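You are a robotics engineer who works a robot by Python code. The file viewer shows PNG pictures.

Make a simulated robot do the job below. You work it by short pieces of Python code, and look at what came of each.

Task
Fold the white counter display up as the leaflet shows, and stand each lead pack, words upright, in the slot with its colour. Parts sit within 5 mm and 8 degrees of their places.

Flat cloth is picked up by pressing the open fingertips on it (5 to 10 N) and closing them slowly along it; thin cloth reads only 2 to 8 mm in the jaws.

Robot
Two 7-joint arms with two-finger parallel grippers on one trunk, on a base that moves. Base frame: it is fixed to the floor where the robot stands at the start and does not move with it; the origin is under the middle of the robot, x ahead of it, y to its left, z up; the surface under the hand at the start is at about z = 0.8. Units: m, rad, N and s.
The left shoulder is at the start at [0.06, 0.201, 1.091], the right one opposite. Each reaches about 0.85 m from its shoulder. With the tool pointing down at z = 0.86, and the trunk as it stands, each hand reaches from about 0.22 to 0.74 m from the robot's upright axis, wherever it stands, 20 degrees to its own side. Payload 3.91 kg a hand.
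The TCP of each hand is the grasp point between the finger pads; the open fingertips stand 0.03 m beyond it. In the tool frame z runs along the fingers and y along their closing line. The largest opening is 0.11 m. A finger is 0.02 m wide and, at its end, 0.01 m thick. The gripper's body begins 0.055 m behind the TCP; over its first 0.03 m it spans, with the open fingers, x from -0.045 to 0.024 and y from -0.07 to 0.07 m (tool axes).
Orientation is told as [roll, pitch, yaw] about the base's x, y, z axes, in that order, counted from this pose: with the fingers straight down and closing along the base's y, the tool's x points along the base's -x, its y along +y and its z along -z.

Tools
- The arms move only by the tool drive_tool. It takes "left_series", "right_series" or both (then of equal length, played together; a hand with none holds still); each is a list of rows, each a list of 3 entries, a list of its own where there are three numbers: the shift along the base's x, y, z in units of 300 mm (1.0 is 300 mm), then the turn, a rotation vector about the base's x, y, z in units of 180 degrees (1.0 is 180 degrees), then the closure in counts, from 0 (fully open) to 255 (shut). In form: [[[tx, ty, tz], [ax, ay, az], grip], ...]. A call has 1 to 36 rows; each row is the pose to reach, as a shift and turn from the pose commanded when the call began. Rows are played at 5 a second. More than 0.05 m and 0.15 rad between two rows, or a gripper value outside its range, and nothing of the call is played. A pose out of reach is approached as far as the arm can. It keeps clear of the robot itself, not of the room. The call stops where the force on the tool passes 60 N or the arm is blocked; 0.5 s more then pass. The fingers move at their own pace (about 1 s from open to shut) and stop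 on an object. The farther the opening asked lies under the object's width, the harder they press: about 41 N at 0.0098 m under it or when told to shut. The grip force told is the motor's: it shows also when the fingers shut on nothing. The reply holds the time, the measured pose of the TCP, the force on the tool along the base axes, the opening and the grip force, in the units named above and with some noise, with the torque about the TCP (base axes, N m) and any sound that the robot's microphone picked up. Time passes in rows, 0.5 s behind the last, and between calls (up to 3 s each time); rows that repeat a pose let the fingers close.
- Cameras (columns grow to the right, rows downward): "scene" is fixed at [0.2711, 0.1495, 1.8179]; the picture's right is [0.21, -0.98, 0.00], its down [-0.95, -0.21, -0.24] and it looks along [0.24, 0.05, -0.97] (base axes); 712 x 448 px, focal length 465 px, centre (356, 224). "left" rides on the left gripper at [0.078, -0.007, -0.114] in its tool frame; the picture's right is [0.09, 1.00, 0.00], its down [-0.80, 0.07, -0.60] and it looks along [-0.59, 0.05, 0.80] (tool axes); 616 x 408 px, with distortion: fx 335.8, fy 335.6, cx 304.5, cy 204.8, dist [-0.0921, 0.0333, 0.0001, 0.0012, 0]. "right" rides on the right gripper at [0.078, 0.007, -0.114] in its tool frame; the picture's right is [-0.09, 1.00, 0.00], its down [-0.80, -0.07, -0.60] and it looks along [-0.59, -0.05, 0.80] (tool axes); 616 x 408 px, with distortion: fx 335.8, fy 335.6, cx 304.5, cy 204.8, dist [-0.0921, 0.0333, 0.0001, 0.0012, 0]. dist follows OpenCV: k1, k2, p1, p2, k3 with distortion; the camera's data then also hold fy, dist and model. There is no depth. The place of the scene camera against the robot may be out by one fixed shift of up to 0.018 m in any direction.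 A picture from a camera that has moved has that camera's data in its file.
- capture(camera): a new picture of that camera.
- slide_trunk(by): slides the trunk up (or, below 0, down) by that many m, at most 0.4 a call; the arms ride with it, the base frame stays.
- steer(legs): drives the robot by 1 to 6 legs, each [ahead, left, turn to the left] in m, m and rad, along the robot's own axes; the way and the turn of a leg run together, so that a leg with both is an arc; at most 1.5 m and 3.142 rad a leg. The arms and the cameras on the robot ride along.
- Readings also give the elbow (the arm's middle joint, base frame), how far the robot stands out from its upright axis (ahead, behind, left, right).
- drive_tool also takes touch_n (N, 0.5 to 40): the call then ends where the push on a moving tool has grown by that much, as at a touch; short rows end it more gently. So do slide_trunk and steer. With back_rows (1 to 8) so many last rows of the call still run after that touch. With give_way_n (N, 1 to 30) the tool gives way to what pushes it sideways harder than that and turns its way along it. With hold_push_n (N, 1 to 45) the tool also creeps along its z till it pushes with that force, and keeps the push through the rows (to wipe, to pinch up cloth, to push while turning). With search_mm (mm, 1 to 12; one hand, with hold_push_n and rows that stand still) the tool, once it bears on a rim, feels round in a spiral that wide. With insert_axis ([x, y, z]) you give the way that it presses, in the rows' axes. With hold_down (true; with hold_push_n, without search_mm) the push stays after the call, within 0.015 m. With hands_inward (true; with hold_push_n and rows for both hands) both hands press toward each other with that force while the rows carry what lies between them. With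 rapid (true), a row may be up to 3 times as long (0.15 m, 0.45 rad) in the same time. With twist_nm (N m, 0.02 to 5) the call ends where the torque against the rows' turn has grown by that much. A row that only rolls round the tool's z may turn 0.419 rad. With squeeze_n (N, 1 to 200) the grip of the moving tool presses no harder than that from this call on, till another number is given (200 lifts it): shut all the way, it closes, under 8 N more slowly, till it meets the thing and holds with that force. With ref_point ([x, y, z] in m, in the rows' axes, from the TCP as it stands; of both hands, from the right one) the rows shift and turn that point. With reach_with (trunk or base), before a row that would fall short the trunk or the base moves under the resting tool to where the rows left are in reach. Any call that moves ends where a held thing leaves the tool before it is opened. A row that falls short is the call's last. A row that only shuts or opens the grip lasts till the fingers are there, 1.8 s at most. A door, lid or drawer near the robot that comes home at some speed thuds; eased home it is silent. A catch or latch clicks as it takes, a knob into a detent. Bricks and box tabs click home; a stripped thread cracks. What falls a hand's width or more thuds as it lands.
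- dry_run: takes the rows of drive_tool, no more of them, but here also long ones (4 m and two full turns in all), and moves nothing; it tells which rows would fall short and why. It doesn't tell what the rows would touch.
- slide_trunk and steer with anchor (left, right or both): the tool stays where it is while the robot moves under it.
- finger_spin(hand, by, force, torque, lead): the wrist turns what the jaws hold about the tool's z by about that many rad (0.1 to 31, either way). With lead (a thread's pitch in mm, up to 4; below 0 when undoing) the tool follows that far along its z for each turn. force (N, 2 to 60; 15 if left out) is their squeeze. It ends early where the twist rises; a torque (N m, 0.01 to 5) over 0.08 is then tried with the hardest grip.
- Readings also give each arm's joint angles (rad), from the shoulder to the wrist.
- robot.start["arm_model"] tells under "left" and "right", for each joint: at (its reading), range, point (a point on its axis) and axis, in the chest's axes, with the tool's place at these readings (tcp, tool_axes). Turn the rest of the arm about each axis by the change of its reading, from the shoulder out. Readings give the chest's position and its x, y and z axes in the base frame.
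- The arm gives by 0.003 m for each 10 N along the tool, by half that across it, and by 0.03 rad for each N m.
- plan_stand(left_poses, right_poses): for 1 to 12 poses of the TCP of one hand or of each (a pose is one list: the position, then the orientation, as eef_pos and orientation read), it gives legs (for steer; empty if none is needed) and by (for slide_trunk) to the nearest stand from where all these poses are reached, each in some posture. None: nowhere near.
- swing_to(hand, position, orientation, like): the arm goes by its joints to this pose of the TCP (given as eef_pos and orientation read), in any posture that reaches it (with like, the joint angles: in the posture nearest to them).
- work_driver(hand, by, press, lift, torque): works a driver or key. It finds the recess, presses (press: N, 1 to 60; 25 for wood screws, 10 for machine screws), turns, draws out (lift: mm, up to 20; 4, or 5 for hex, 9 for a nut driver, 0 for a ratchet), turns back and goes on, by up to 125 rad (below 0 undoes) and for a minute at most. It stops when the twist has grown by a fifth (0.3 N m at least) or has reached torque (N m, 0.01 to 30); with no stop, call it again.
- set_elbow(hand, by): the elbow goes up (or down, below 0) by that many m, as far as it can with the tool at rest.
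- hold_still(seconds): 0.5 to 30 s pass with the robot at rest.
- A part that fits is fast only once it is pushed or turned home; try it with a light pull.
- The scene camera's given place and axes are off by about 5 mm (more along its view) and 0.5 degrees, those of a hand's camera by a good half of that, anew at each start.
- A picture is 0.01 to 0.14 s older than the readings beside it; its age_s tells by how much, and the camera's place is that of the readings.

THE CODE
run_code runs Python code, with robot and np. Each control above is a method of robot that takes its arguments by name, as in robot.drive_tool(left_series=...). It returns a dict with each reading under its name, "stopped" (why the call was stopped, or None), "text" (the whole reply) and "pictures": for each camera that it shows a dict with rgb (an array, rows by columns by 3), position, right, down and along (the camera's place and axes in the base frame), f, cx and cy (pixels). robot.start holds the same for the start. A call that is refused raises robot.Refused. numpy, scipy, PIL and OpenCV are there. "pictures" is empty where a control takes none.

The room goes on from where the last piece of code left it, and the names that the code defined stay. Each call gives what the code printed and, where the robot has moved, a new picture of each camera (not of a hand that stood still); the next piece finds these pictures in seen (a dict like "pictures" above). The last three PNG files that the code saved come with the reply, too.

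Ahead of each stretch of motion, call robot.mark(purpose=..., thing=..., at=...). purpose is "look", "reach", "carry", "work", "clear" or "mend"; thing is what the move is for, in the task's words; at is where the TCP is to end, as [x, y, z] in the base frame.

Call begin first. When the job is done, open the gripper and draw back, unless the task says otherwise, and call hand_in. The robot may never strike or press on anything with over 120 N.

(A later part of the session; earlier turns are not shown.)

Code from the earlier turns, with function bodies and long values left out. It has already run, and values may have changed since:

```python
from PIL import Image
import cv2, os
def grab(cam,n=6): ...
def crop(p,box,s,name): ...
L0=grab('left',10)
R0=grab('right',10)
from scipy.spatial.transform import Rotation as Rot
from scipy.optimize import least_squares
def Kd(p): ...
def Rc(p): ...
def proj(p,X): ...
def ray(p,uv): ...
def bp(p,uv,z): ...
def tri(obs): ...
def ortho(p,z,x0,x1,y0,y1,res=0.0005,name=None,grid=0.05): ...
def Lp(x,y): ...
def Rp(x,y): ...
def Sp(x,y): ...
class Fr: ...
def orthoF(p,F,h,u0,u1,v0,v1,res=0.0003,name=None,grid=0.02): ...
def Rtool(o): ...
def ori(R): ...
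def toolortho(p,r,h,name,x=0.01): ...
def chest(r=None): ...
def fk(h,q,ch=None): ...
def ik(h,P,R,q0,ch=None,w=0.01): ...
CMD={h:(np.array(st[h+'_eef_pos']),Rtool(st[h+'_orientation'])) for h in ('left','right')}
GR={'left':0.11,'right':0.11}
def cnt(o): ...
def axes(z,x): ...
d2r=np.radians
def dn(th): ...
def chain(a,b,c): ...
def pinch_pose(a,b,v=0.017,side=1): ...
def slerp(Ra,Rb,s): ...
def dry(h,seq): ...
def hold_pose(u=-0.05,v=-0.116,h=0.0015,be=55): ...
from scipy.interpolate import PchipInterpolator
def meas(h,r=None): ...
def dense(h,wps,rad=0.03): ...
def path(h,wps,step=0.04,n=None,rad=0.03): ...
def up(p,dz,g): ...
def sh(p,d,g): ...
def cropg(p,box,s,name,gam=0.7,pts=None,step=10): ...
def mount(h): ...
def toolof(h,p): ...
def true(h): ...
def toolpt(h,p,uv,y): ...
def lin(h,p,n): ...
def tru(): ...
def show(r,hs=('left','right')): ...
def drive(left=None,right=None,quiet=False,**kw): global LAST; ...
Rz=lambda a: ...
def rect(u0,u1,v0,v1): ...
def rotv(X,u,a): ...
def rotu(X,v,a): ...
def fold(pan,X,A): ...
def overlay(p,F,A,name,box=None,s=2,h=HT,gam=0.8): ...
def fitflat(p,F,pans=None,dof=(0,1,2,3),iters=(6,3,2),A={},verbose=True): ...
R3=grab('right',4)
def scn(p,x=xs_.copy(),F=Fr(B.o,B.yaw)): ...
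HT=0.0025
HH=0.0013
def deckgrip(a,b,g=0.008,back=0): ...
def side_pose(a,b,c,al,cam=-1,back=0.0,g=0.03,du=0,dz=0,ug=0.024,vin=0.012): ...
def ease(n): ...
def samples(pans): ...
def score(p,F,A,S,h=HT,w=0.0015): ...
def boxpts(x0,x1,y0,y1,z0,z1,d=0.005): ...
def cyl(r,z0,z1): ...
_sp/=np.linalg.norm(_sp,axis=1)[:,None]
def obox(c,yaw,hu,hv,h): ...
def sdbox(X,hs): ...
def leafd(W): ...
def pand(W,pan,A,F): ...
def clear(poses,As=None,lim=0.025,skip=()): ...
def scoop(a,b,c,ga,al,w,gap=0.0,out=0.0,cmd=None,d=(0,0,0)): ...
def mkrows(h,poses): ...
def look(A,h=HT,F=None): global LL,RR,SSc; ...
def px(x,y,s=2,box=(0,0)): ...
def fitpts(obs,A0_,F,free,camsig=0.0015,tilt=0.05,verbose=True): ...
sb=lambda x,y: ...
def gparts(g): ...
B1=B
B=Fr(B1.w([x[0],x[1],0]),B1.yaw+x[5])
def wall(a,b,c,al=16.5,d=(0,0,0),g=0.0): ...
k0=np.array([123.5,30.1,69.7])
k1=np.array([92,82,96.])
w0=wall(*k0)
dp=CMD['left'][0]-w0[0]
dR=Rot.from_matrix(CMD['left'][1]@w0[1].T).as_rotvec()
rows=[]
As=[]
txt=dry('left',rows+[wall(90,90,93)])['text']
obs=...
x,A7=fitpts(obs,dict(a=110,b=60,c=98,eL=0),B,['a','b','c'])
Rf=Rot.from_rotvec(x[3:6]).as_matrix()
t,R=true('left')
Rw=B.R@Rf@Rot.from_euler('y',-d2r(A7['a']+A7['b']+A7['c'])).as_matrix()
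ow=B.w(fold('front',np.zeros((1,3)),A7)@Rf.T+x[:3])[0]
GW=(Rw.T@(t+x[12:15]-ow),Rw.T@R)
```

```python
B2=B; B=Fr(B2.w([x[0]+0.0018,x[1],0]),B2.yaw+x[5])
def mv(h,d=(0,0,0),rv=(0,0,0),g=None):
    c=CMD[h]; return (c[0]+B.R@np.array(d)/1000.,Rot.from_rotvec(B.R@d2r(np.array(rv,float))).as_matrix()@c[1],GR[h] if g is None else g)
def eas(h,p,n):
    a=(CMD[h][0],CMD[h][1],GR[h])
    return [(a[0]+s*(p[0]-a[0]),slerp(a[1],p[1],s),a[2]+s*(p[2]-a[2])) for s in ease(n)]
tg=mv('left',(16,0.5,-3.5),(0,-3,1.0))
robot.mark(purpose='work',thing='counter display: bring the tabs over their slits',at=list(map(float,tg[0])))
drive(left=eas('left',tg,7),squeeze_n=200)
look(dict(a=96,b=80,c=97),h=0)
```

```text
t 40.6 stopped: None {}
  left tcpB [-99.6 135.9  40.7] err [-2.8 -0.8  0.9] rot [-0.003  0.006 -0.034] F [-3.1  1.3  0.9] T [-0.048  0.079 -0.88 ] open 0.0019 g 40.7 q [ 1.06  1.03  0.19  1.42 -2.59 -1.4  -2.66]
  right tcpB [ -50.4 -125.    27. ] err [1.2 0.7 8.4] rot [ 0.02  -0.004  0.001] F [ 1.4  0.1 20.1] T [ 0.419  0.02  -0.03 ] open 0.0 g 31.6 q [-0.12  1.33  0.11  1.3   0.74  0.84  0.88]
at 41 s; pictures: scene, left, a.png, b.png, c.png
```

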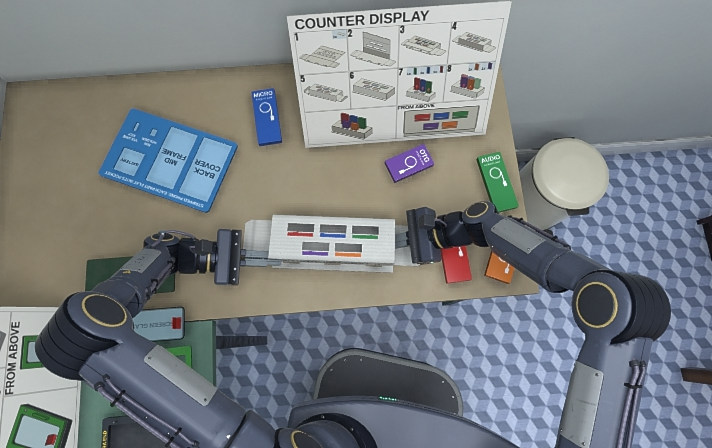

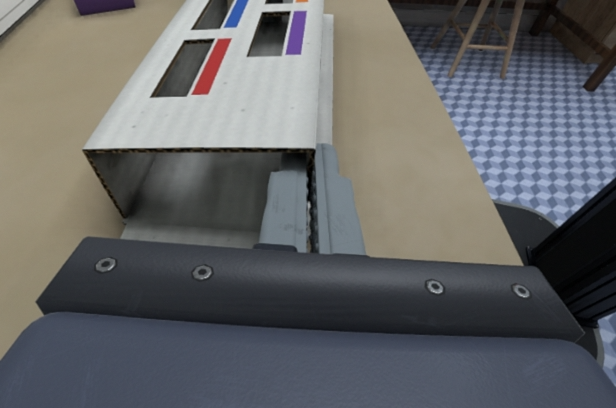

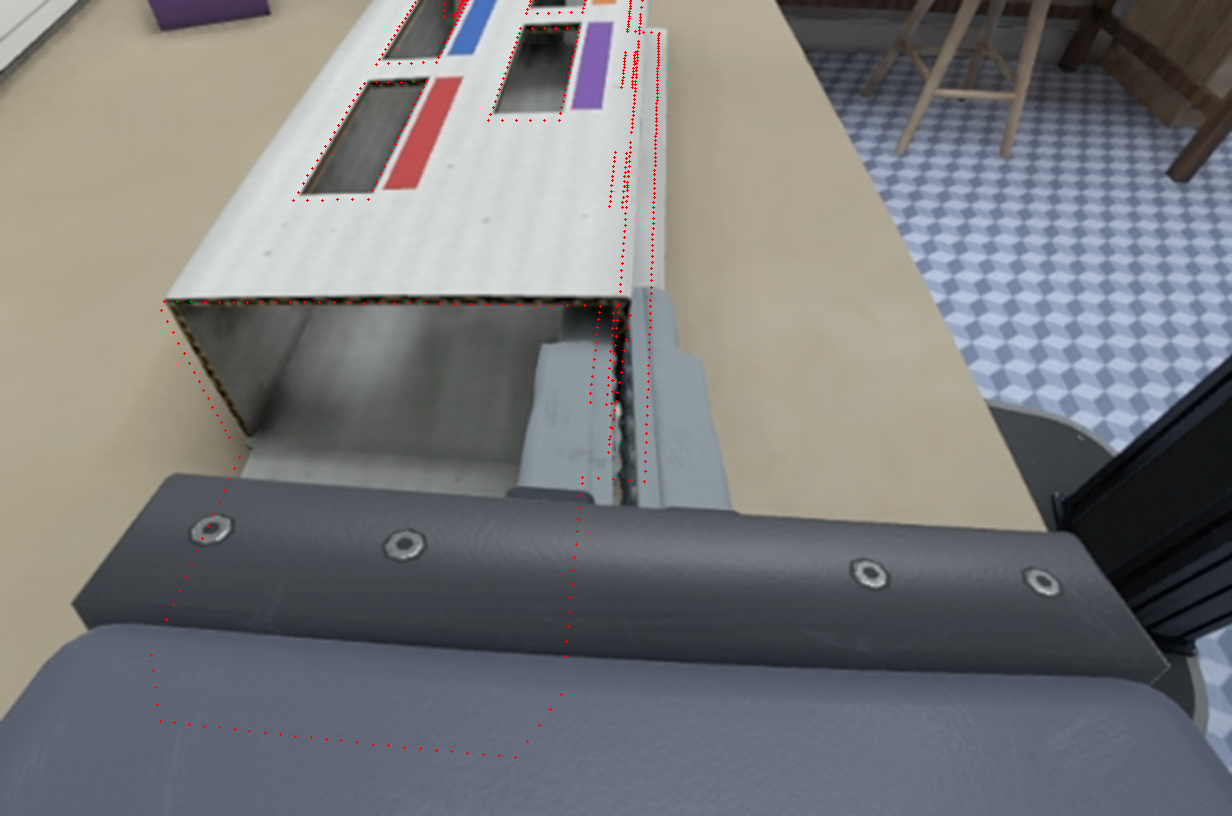

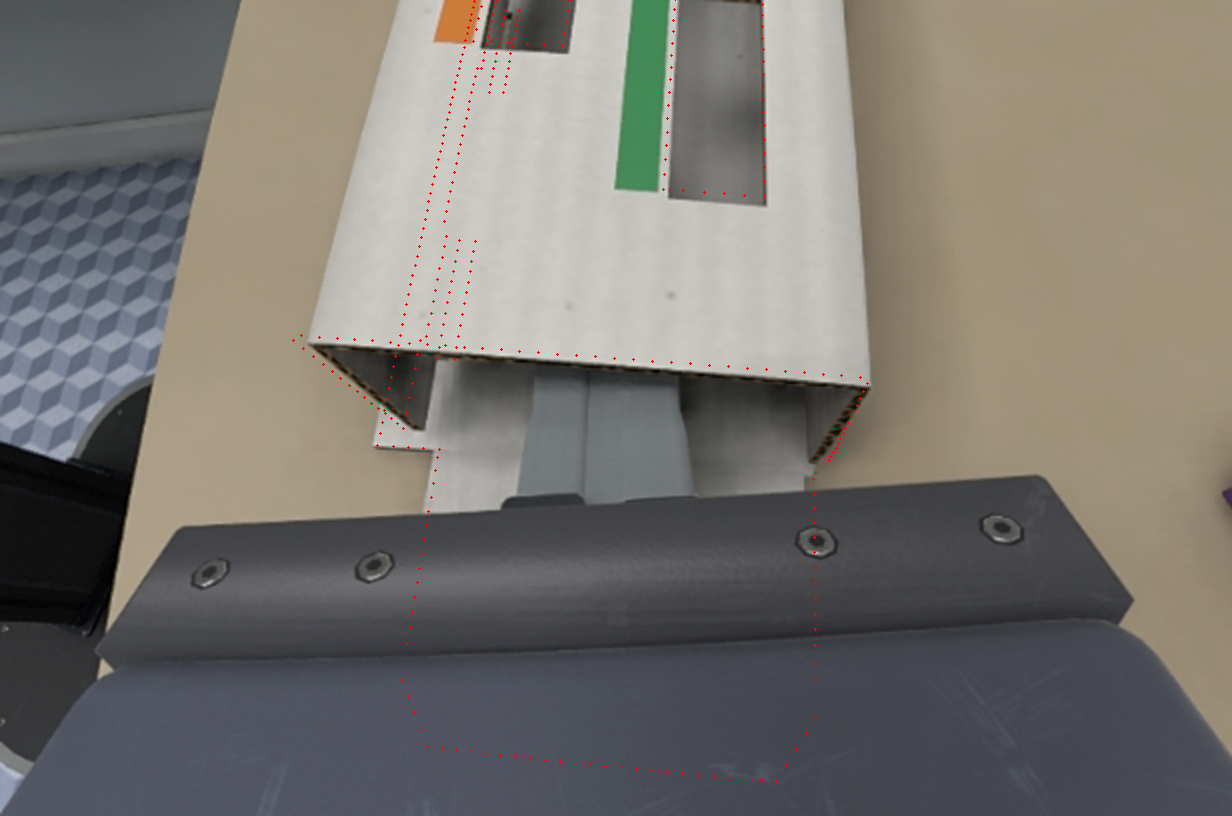

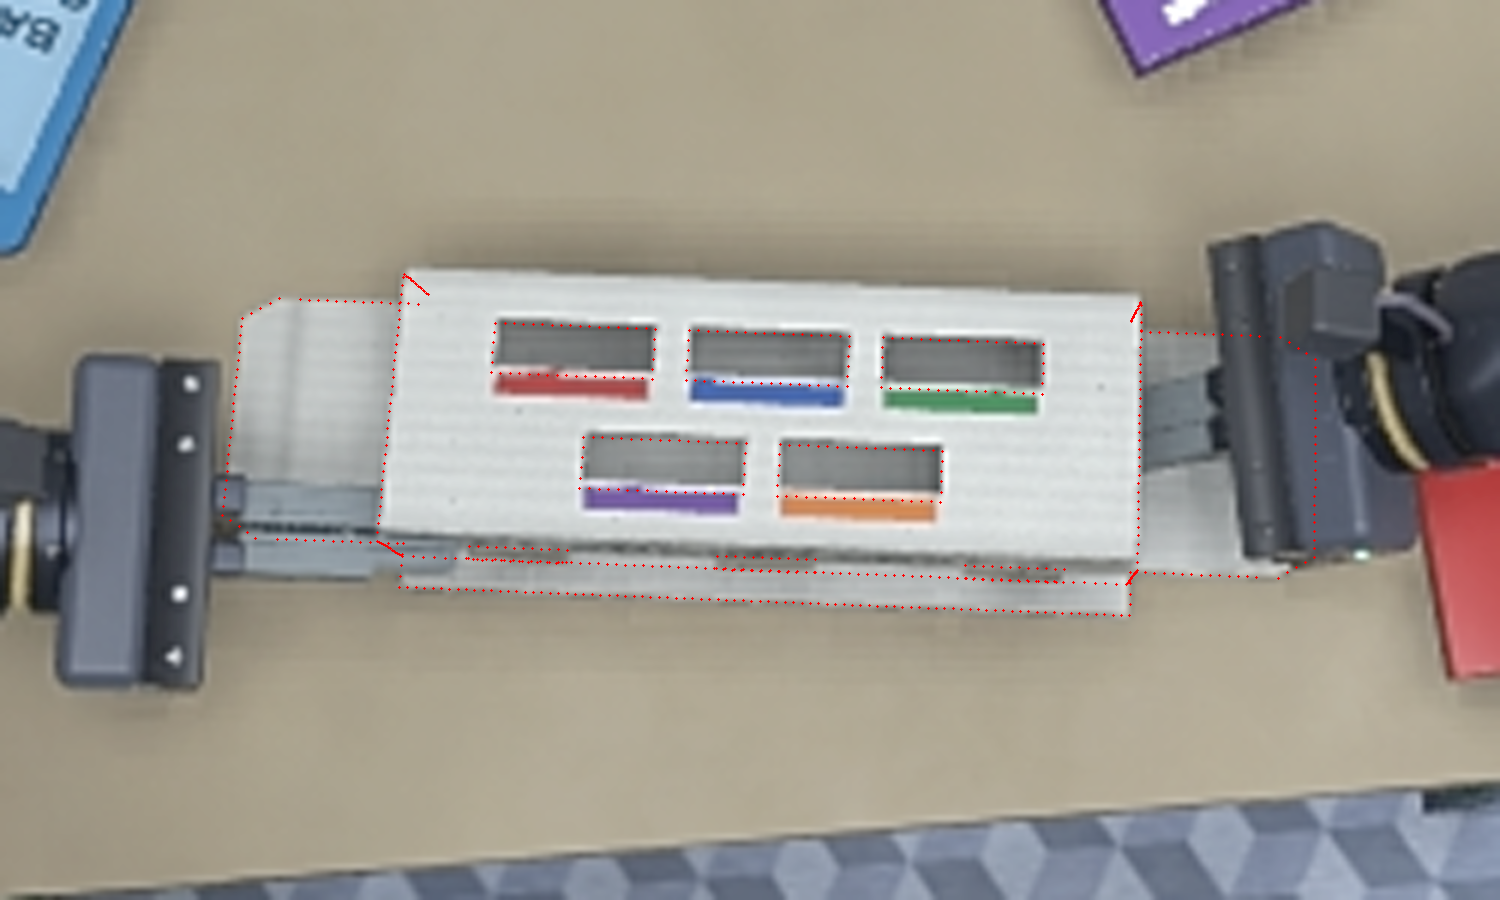

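```python
RR=grab('right',8)
cropg(RR,(145,160,235,240),12,'a.png',gam=0.6)
cropg(RR,(230,0,295,35),18,'b.png',gam=0.5)
cropg(LL,(295,0,355,150),8,'c.png',gam=1.3)
obs=[(SSc,'deck',(64.6,96.8,0),sb(497,318)),(SSc,'deck',(64.6,-96.8,0),sb(1044,339)),(SSc,'deck',(48,131,0),sb(405,267)),(SSc,'deck',(48,-131,0),sb(1141,296)),
(SSc,'deck',(105.1,62.5,0),sb(587,431)),(SSc,'deck',(123.5,-62.5,0),sb(940,494)),(SSc,'floor',(-110,-133,2.5),sb(1131,615)),(SSc,'floor',(-110,133,2.5),sb(399,585)),
(SSc,'lipL',(-11.5,200,2.5),sb(241,318)),(SSc,'lipL',(-3.5,187,2.5),sb(279,297)),
(LL,'floor',(-2,133,2.5),px(245,442)),(LL,'floor',(-110,-133,2.5),px(667,30)),
(LL,'deck',(48,131,0),px(165,298)),(LL,'deck',(144,131,0),px(630,296)),(LL,'deck',(64.6,96.8,0),px(299,195)),(LL,'deck',(83,96.8,0),px(374,193)),(LL,'deck',(123.5,62.5,0),px(563,113)),(LL,'deck',(64.6,40.2,0),px(368,81)),(LL,'deck',(123.5,6,0),px(580,23)),
(RR,'deck',(144,-131,0),px(309,343)),(RR,'front',(191.5,-131,0),px(414,429)),(RR,'front',(191.5,-131,2.5),px(426,429)),(RR,'deck',(48,-131,0),px(870,385)),(RR,'deck',(83,-96.8,0),px(668,198)),(RR,'deck',(64.6,-96.8,0),px(767,206)),(RR,'deck',(123.5,-62.5,0),px(481,48)),
(RR,'floor',(-110,-133,2.5),px(373,446)),(RR,'floor',(-94,-133,2.5),px(433,450)),(RR,'floor',(-3.5,-133,2.5),px(805,476))]
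x,A7=fitpts(obs,dict(a=96,b=80,c=98),B,['a','b','c'],tilt=0.01)
print('tab',fold('front',np.array([[0.1943,0,HH]]),A7))
```

```text
shift [-1.7 -0.3 -1.3] rpy [ 0.22 -0.05  0.  ] {'a': 92.8, 'b': 82.4, 'c': 99.0} cam [[-1.7, -0.3, 0.2], [1.7, 0.9, -0.9], [-0.0, -0.4, 1.4]]
res [0.8 0.6 0.5 0.6 0.9 0.7 0.5 0.7 0.4 0.5 1.2 0.7 1.2 0.8 1.1 1.3 0.8 0.3 1.  4.6 1.3 1.5 1.5 0.9 1.  0.3 0.3 0.6 2.9]
tab [[-0.0947  0.      0.0083]]
at 41 s; pictures: a.png, b.png, c.png
```

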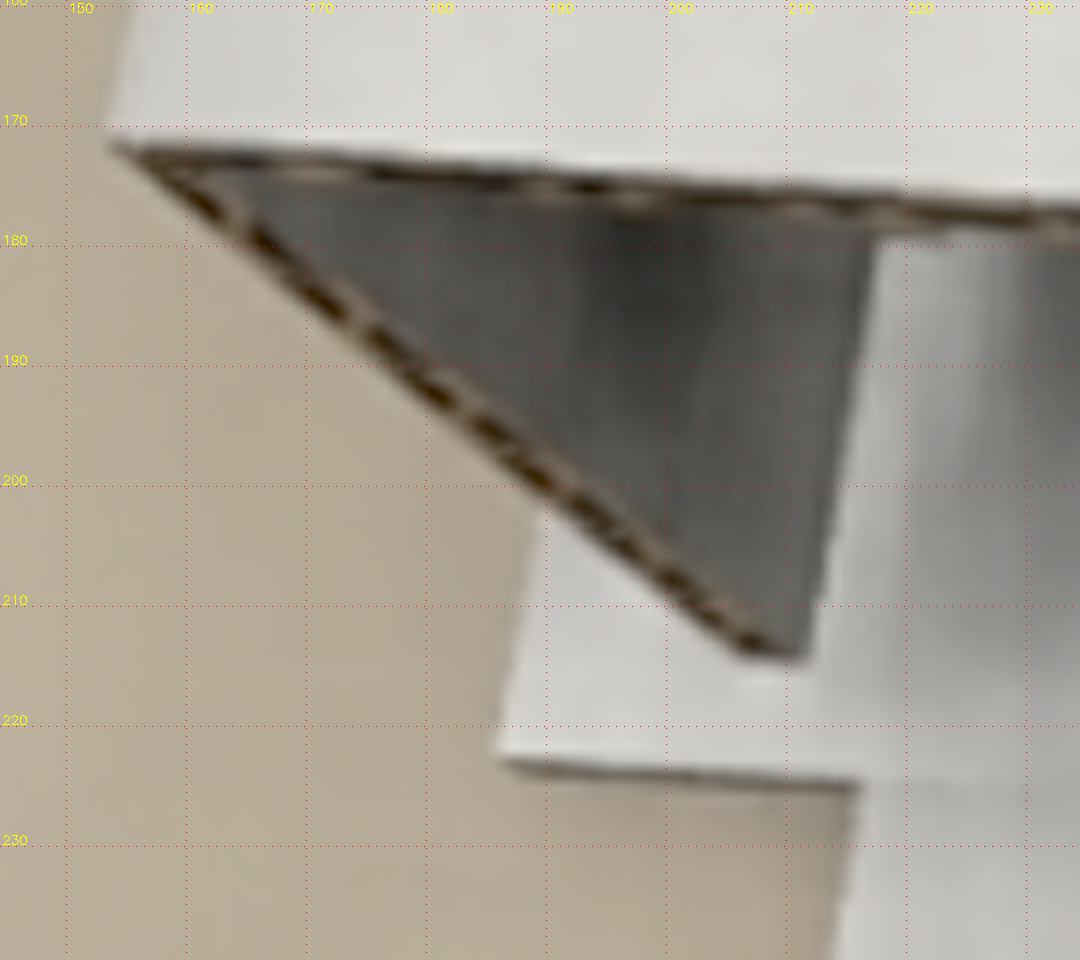

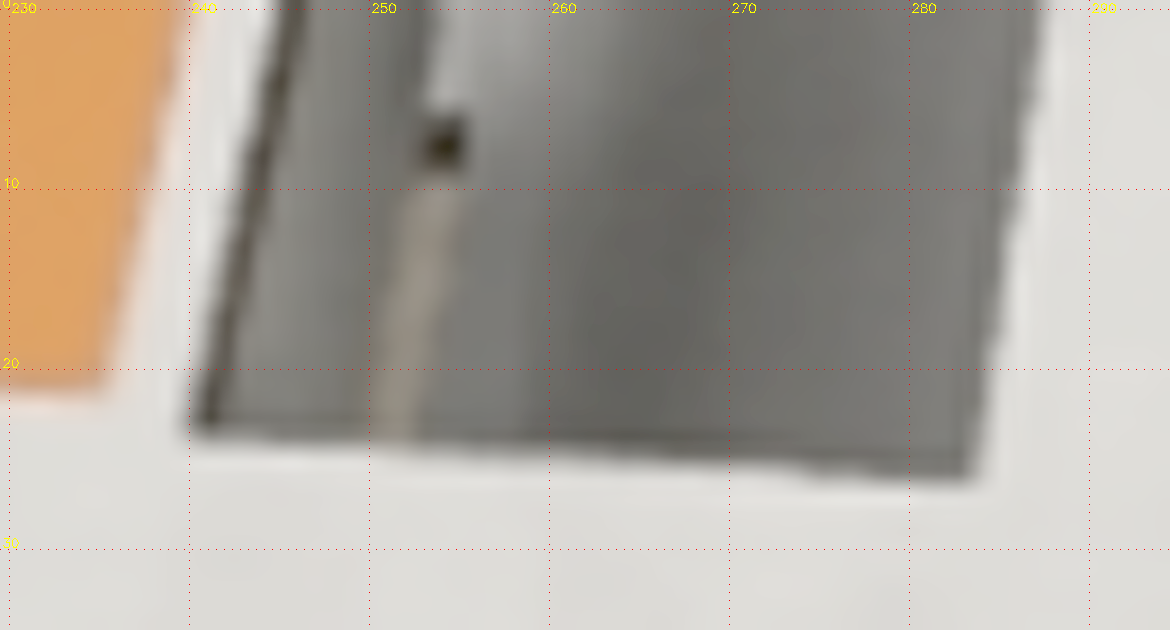

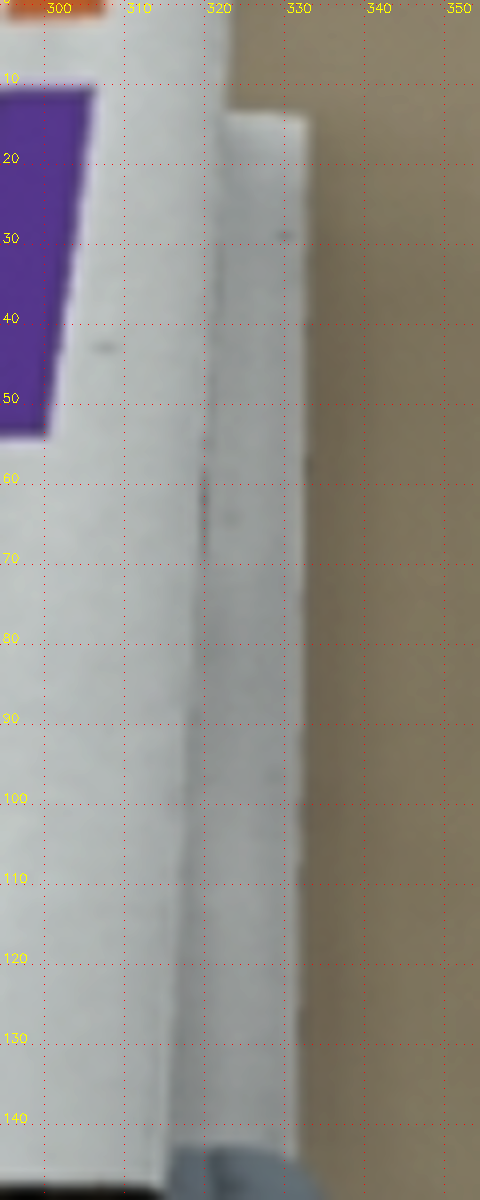

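```python
tg=mv('left',(-1.2,0,-8.0),(0,0,0))
robot.mark(purpose='work',thing='counter display: push the front wall tabs into their slits',at=list(map(float,tg[0])))
r=drive(left=eas('left',tg,6)); print([l for l in r['text'].split('\n') if 'sound' in l or 'click' in l])
RR=grab('right',6); LL=grab('left',3)
cropg(RR,(145,160,235,240),12,'a.png',gam=0.6)
cropg(RR,(230,0,295,45),18,'b.png',gam=0.5)
```

```text
t 42.0 stopped: None {'heard': 'click, click, click'}
  left tcpB [-100.   135.3   33.4] err [-2.  -1.3  1.6] rot [-0.005  0.005 -0.034] F [-2.3  2.3  2. ] T [-0.011  0.053 -0.83 ] open 0.0019 g 41.3 q [ 1.06  1.04  0.18  1.41 -2.59 -1.39 -2.67]
  right tcpB [ -50.4 -124.9   27. ] err [1.3 0.7 8.4] rot [ 0.019 -0.005  0.001] F [ 0.1 -0.8 19.8] T [ 0.393  0.045 -0.06 ] open 0.0 g 32.2 q [-0.12  1.33  0.11  1.3   0.74  0.84  0.88]
['heard: click, click, click']
at 42 s; pictures: scene, left, a.png, b.png
```

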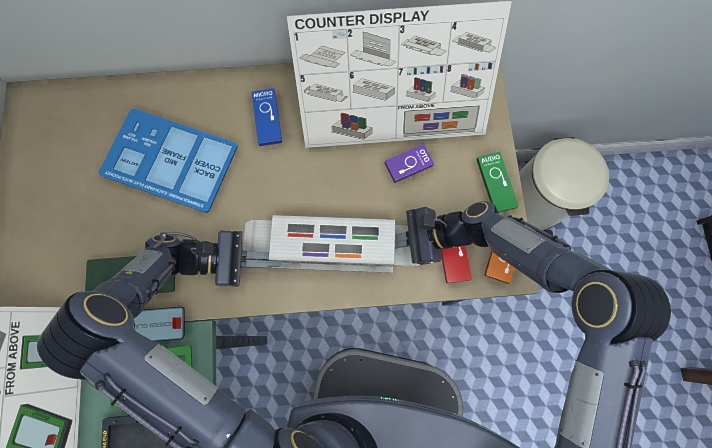

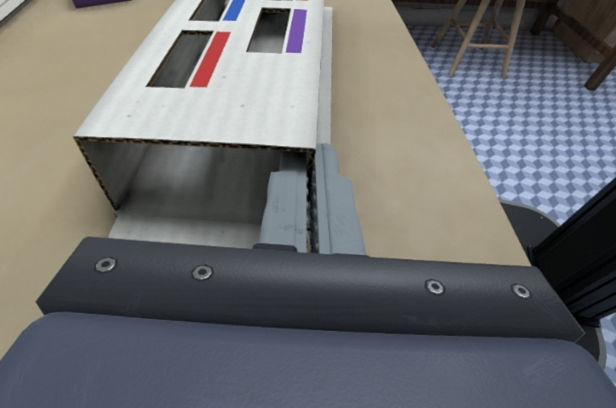

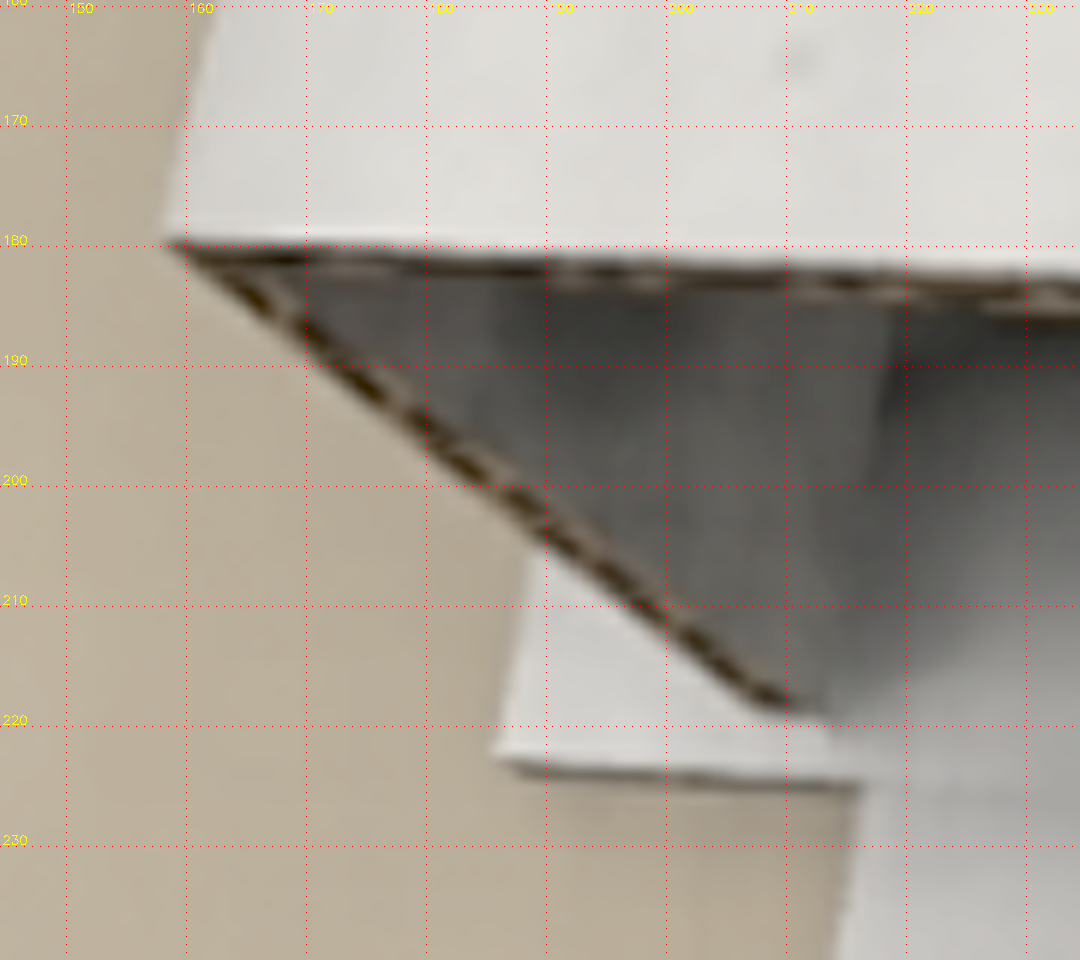

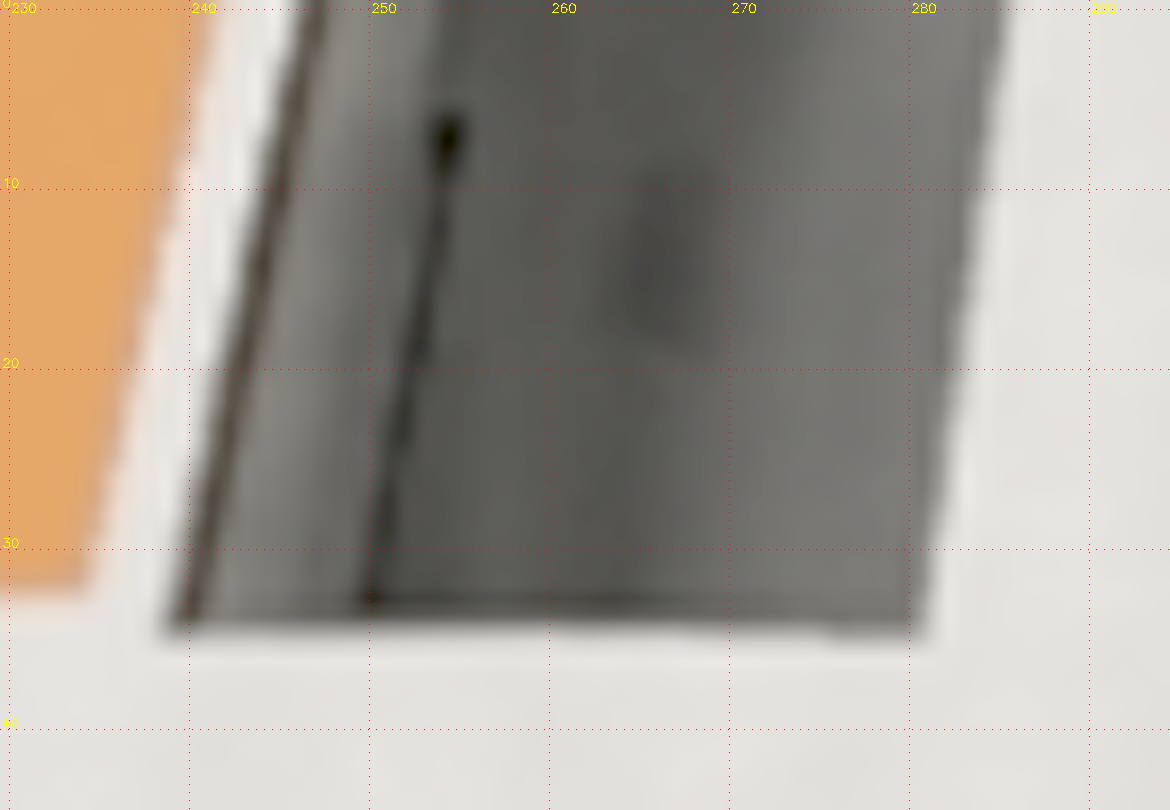

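```python
B3=B
relax=mv('left',(-0.5,0,1.0),(0,3.5,-3.2))
lifted=(relax[0]+B.R@np.array([0,0.015,0.012]),relax[1],0.0)
B=Fr(B3.w([-0.0005,0.015,0]),B3.yaw)
def kpose(s,w,h,be=-5,u=-0.049,F=None):
    F=F or B; be=d2r(be)
    z=np.array([0,-s*np.sin(be),-np.cos(be)]); xx=np.array([0,-s*np.cos(be),np.sin(be)])
    return (F.w(np.array([u,s*w/1000,h/1000])-0.0102*xx-0.030*z),F.R@axes(z,xx),0.0)
c=CMD['right']
w1=up(c,0.012,0); w2=(w1[0]-c[1][:,2]*0.06,c[1],0)
w3=kpose(-1,208,35,be=5); w4=kpose(-1,205,5)
sr=path('right',[w1,w2,w3,w4],rad=0.012); n=len(sr); print(n)
sl=eas('left',relax,3)+[relax]*4+[(relax[0]+s*(lifted[0]-relax[0]),relax[1],0.0) for s in ease(5)]
Bk=B; B=B3; clear(sr[:8],dict(a=90,b=90,c=90)); B=Bk; clear(sr[8:],dict(a=90,b=90,c=90))
txt=dry('right',sr+[kpose(-1,134,47)])['text']; print(txt)
```

```text
12
clear: {'fing/table': (5.6, 0), 'fing/floor': (3.0, 0), 'fing/deck': (2.1, 1), 'fing/endR': (14.2, 0), 'body/lipR': (22.9, 0)}
clear: {'fing/red': (20.0, 2), 'fing/table': (5.0, 3), 'fing/lipR': (5.3, 3)}
every row is in reach
at 42 s; pictures: scene
```

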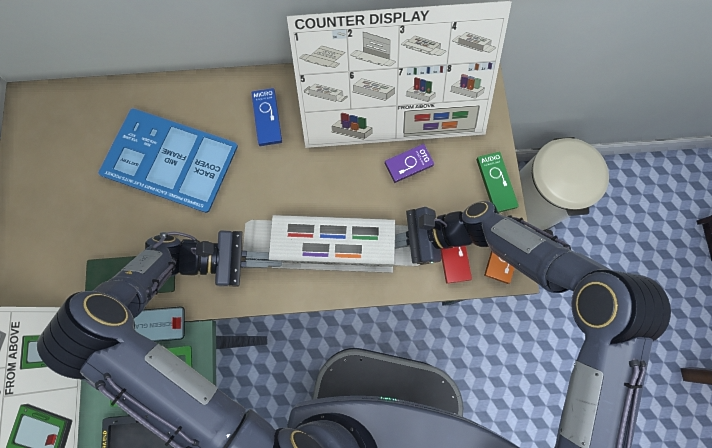

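```python
w1=up(c,0.0105,0); w2=(w1[0]-c[1][:,2]*0.06,c[1],0)
sr=[up(c,0.004,0),up(c,0.009,0)]+path('right',[w1,w2,w3,w4],rad=0.008)
sl=eas('left',relax,2)+[relax]*5+[(relax[0]+s*(lifted[0]-relax[0]),relax[1],0.0) for s in ease(5)]
robot.mark(purpose='reach',thing='counter display: lip of the right end flap',at=list(map(float,w4[0])))
drive(left=sl,right=sr)
BH=Fr(B.o+[0,0,0.012],B.yaw)
A=dict(a=90,b=90,c=90); look(A,h=0,F=BH)
```

```text
t 45.3 stopped: None {}
  left tcpB [-99.  136.1  45. ] err [-1.  -0.5  0.2] rot [ 0.001  0.002 -0.005] F [-0.3 -0.4 -0.3] T [0.021 0.007 0.   ] open 0.002 g 41.1 q [ 1.04  1.02  0.16  1.37 -2.61 -1.46 -2.6 ]
  right tcpB [ -48.2 -214.4   36.6] err [ 0.8 -1.9  0.8] rot [0.001 0.003 0.004] F [ 0.6 -1.1 -0.2] T [0.012 0.008 0.02 ] open 0.0 g 31.9 q [-0.84  1.3  -0.6   1.36  0.29  0.81  1.75]
at 45 s; pictures: scene, right, left, a.png, b.png, c.png
```

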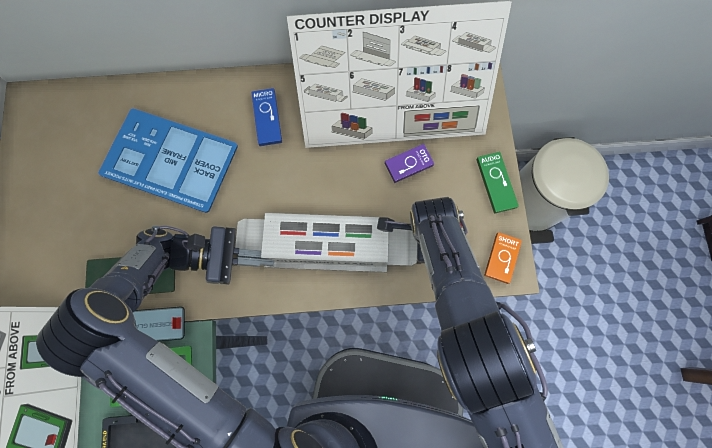

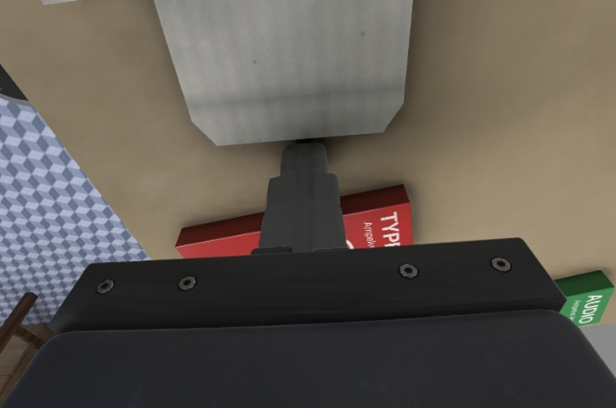

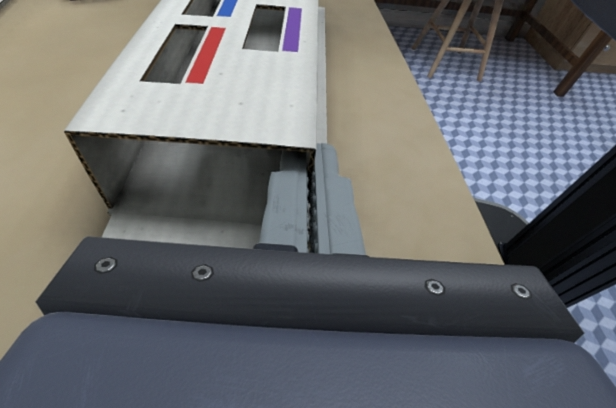

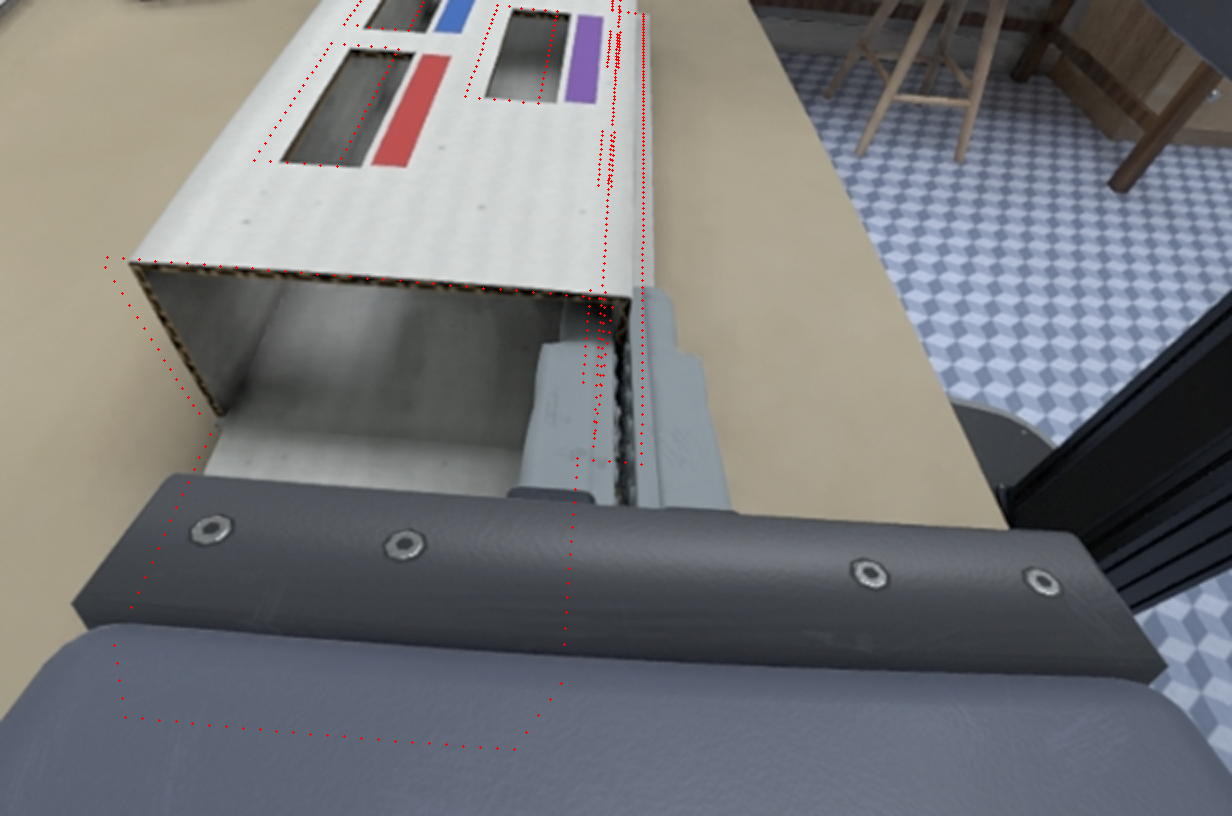

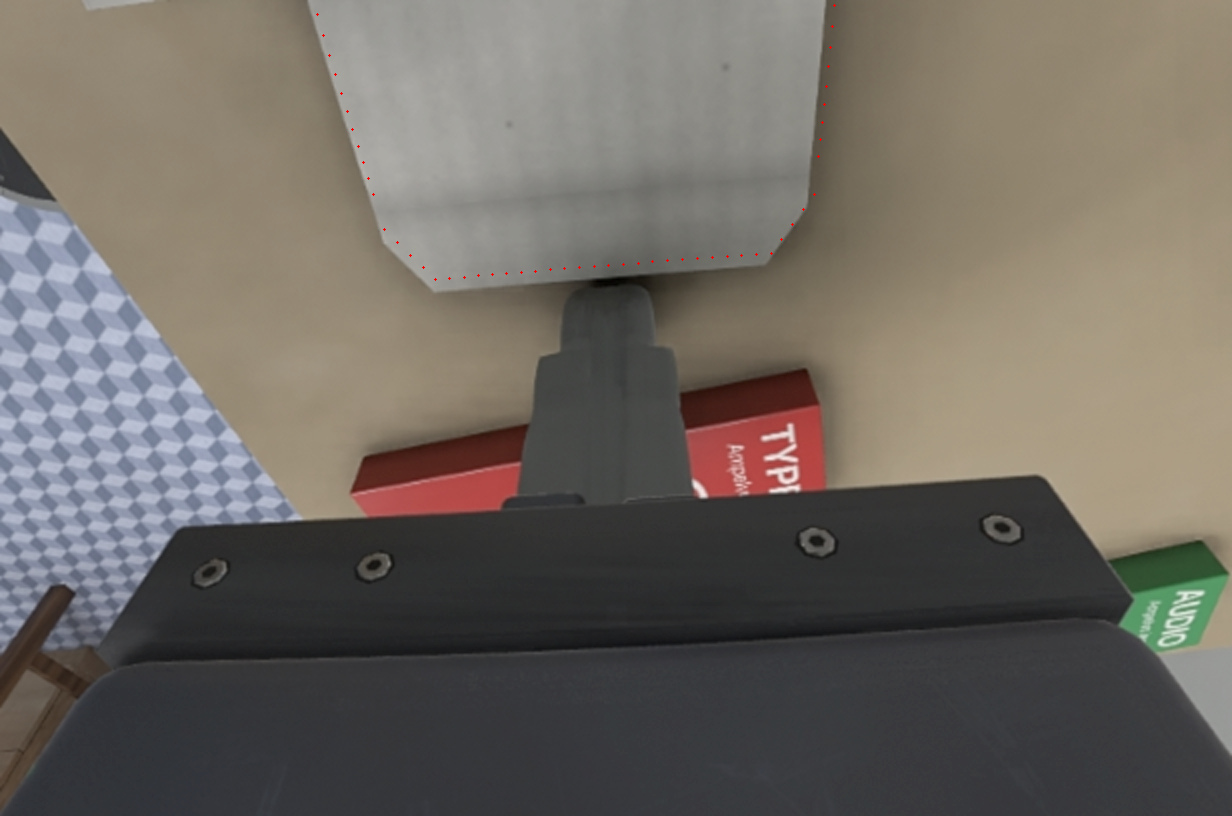

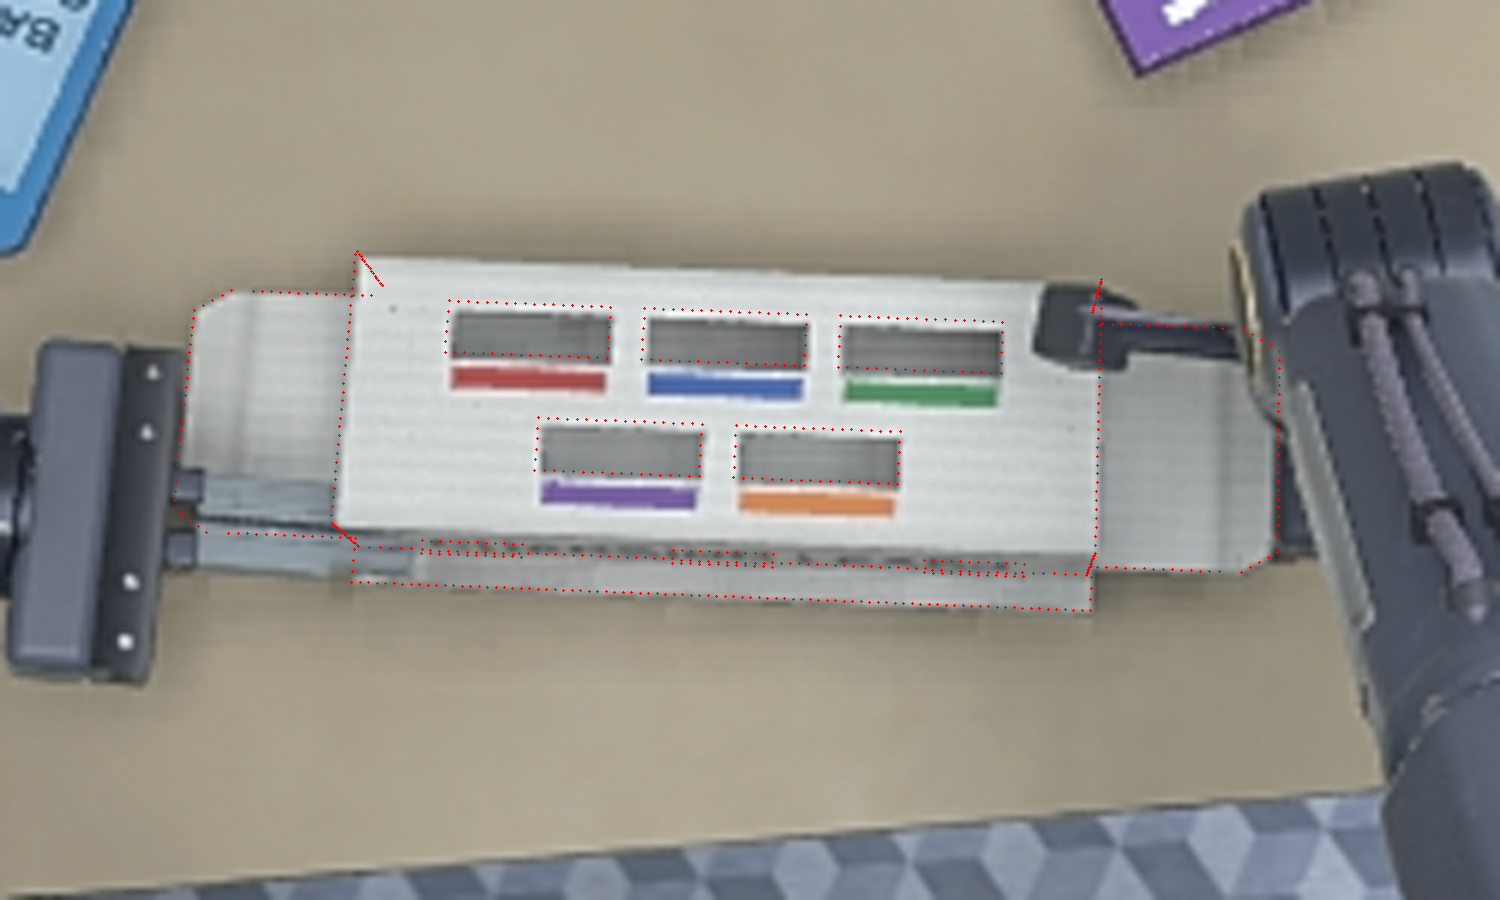

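```python
obs=[(SSc,'deck',(64.6,96.8,0),sb(453,310)),(SSc,'deck',(64.6,-96.8,0),sb(1002,330)),(SSc,'deck',(47.5,131,0),sb(360,257)),
(SSc,'deck',(105.1,62.5,0),sb(542,425)),(SSc,'deck',(123.5,-62.5,0),sb(899,487)),(SSc,'floor',(-110,-133,2.5),sb(1094,610)),
(SSc,'lipL',(-11.5,200,2.5),sb(195,311)),(SSc,'lipL',(-3.5,187,2.5),sb(232,291)),
(LL,'floor',(-2,133,2.5),px(216,419)),(LL,'floor',(-110,-133,2.5),px(649,13)),
(LL,'deck',(47.5,131,0),px(128,260)),(LL,'deck',(144,131,0),px(630,296)),(LL,'deck',(64.6,96.8,0),px(279,163)),(LL,'deck',(83,96.8,0),px(360,166)),(LL,'deck',(123.5,62.5,0),px(556,102)),(LL,'deck',(64.6,40.2,0),px(351,48)),(LL,'deck',(123.5,6,0),px(571,13)),
(RR,'lipR',(-86,-200,2.5),px(435,292)),(RR,'lipR',(-11.5,-200,2.5),px(766,264)),(RR,'lipR',(-94,-187,2.5),px(383,241)),(RR,'lipR',(-3.5,-187,2.5),px(807,206)),
(RR,'floor',(-110,-133,2.5),px(86,10))]
x,A7=fitpts(obs,dict(a=92,b=88,c=92,eR=0),BH,['a','b'],tilt=0.03)
xr=fitflat(RR,BH,pans=['endR','lipR'],dof=(0,1,2,3),iters=(8,4,2))
cropg(R0,(160,140,210,190),12,'a.png',gam=0.6); cropg(R0,(405,120,455,170),12,'b.png',gam=0.6); cropg(R3,(275,130,335,190),10,'c.png',gam=0.8)
Image.fromarray(np.hstack([np.array(Image.open(n)) for n in ('a.png','b.png','c.png')])).save('a.png')
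os.remove('b.png');os.remove('c.png')
```

```text
shift [-1.2 -1.5 -2. ] rpy [0.31 0.62 0.09] {'a': 92.9, 'b': 86.7, 'c': 92, 'eR': 0} cam [[-1.1, -0.9, 0.3], [0.8, -0.2, 0.0], [0.3, 1.1, -0.2]]
res [ 0.7  1.3  0.6  0.1  1.7  0.4  0.3  0.2  1.4  1.2  1.3  2.2  1.   1.1  1.1  1.   0.3  1.   0.4  1.8  0.4 75.3]
fit n 52 med res 0.07 shift mm [-1.6 -3.5 -3.2] yaw,roll,pitch deg [0.08 0.   0.  ]
at 45 s; pictures: a.png
```

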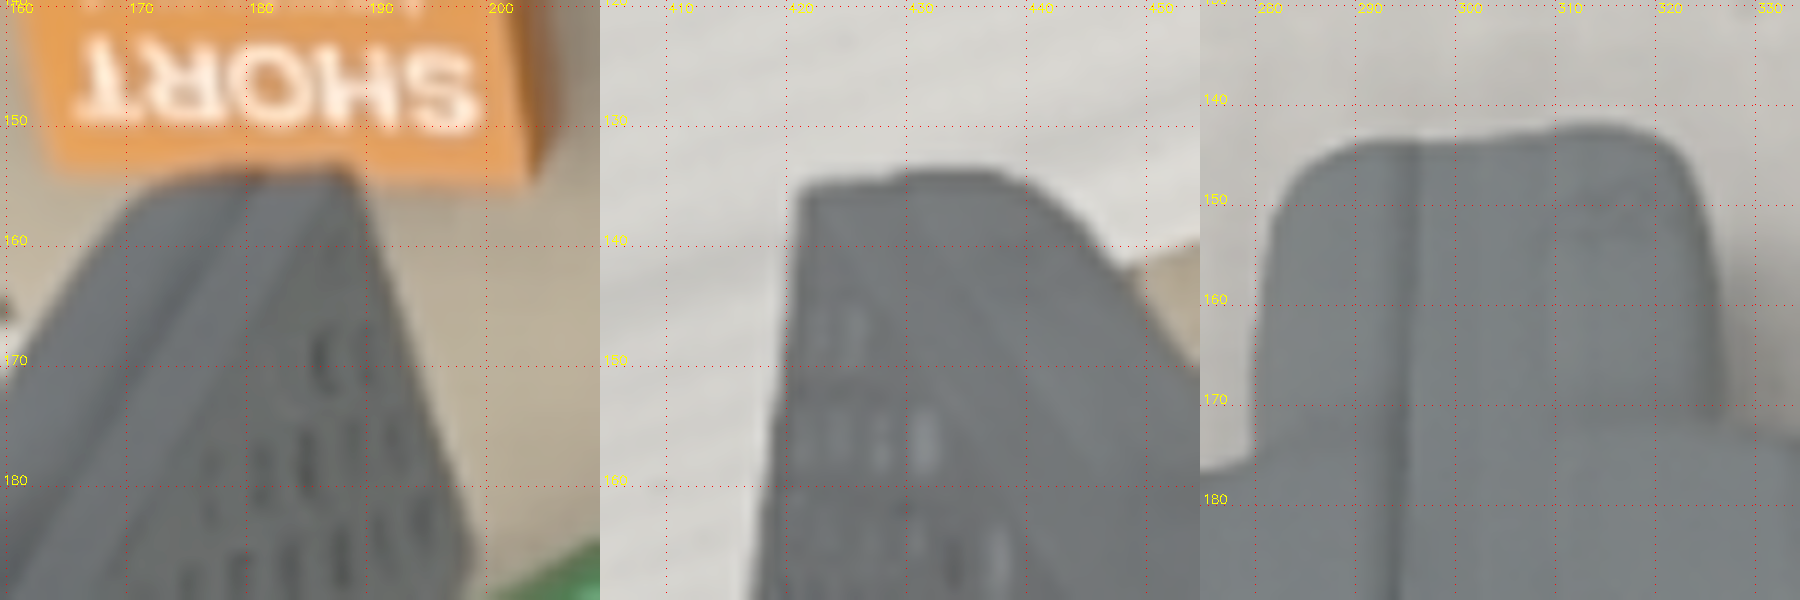

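```python
CAL={}
for h,p,a,b in (('left',L0,Lp(637,454),(427,153)),('right',R0,(189,154),(421,135))):
    c_,da=toolpt(h,p,a,0); _,db=toolpt(h,p,b,0); da/=da[2]; db/=db[2]; s=0.1118/(db[1]-da[1])
    CAL[h]=np.array([0.0098,0,0.0295])-(c_+(da+db)/2*s)
print(CAL)
def cal(h,p):
    q=dict(p); t,R=toolof(h,p); q['tool']=(t,R); q['position']=p['position']+R@CAL[h]; return q
def look(A,h=HT,F=None,cams='lrs'):
    global LL,RR,SSc
    F=F or B
    LL=cal('left',grab('left',3)); RR=cal('right',grab('right',3)); SSc=scn(grab('scene',5))
    if 'l' in cams: overlay(LL,F,A,'a.png',h=h)
    if 'r' in cams: overlay(RR,F,A,'b.png',h=h)
    if 's' in cams: overlay(SSc,F,A,'c.png',box=(205,170,455,320),s=6,h=h)
UA,UB,UC=-0.002,0.0481,0.1425
def Kof(e,l,dl=7.0):
    e=d2r(e); ph=e+d2r(l); T=np.array([132.5+47*np.cos(e)+20.5*np.cos(ph),1.3+47*np.sin(e)+20.5*np.sin(ph)])
    To=T+1.25*np.array([np.sin(ph),-np.cos(ph)]); a=max(ph,d2r(95))
    return To-dl*np.array([np.cos(a),np.sin(a)])
EL=np.array([(5,11),(11,35),(16,60),(20,85),(30,102),(45,111),(58,115),(66,110),(71,105)],float); ELF=PchipInterpolator(np.arange(len(EL)),EL)
print([Kof(*k).round(1) for k in EL])
cl=CMD['left']; down=mv('left',(0.6,0,-12.7),(0,1.0,0))
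fr=[0,0,0.08,0.22,0.45,0.75,1.0]
sl=[(cl[0]+s*(down[0]-cl[0]),slerp(cl[1],down[1],s**3),0.0) for s in fr]
sr=[kpose(-1,w,2.7) for w in (202,199.5,198.2,197,196.2,195.7,195.4)]
for t_ in np.linspace(0,3,10)[1:]:
    K=Kof(*ELF(t_)); sr.append(kpose(-1,K[0]-3.5+t_*0.5,K[1]))
robot.mark(purpose='work',thing='counter display: fold the right lip up',at=list(map(float,sr[-1][0])))
drive(left=sl,right=sr)
A=dict(a=90,b=90,c=90,eR=20,lR=85); look(A,cams='rs')
```

```text
{'left': array([ 0.0002, -0.0017,  0.0019]), 'right': array([ 0.0029,  0.0002, -0.0017])}
[array([200. ,   2.9]), array([194.4,  17.2]), array([184.5,  26.9]), array([174.4,  30.7]), array([165.1,  35.7]), array([153.9,  41.2]), array([144.2,  44. ]), array([138.2,  46.4]), array([134.4,  47.9])]
t 48.9 stopped: None {'heard': 'click, click, click'}
  left tcpB [-100.4  139.7   32.6] err [-3.   3.1  0.5] rot [-0.006 -0.001 -0.   ] F [-0.2  6.5  1.9] T [-0.109 -0.103  0.15 ] open 0.0018 g 41.4 q [ 1.04  1.06  0.15  1.33 -2.61 -1.48 -2.59]
  right tcpB [ -48.1 -183.4   62.3] err [ 0.9 -3.5  0.7] rot [-0.006  0.002  0.004] F [-0.3 -5.   2.6] T [-0.026  0.025  0.01 ] open 0.0 g 31.8 q [-0.9   1.29 -0.61  1.31  0.29  0.9   1.81]
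at 49 s; pictures: scene, right, left, b.png, c.png
```

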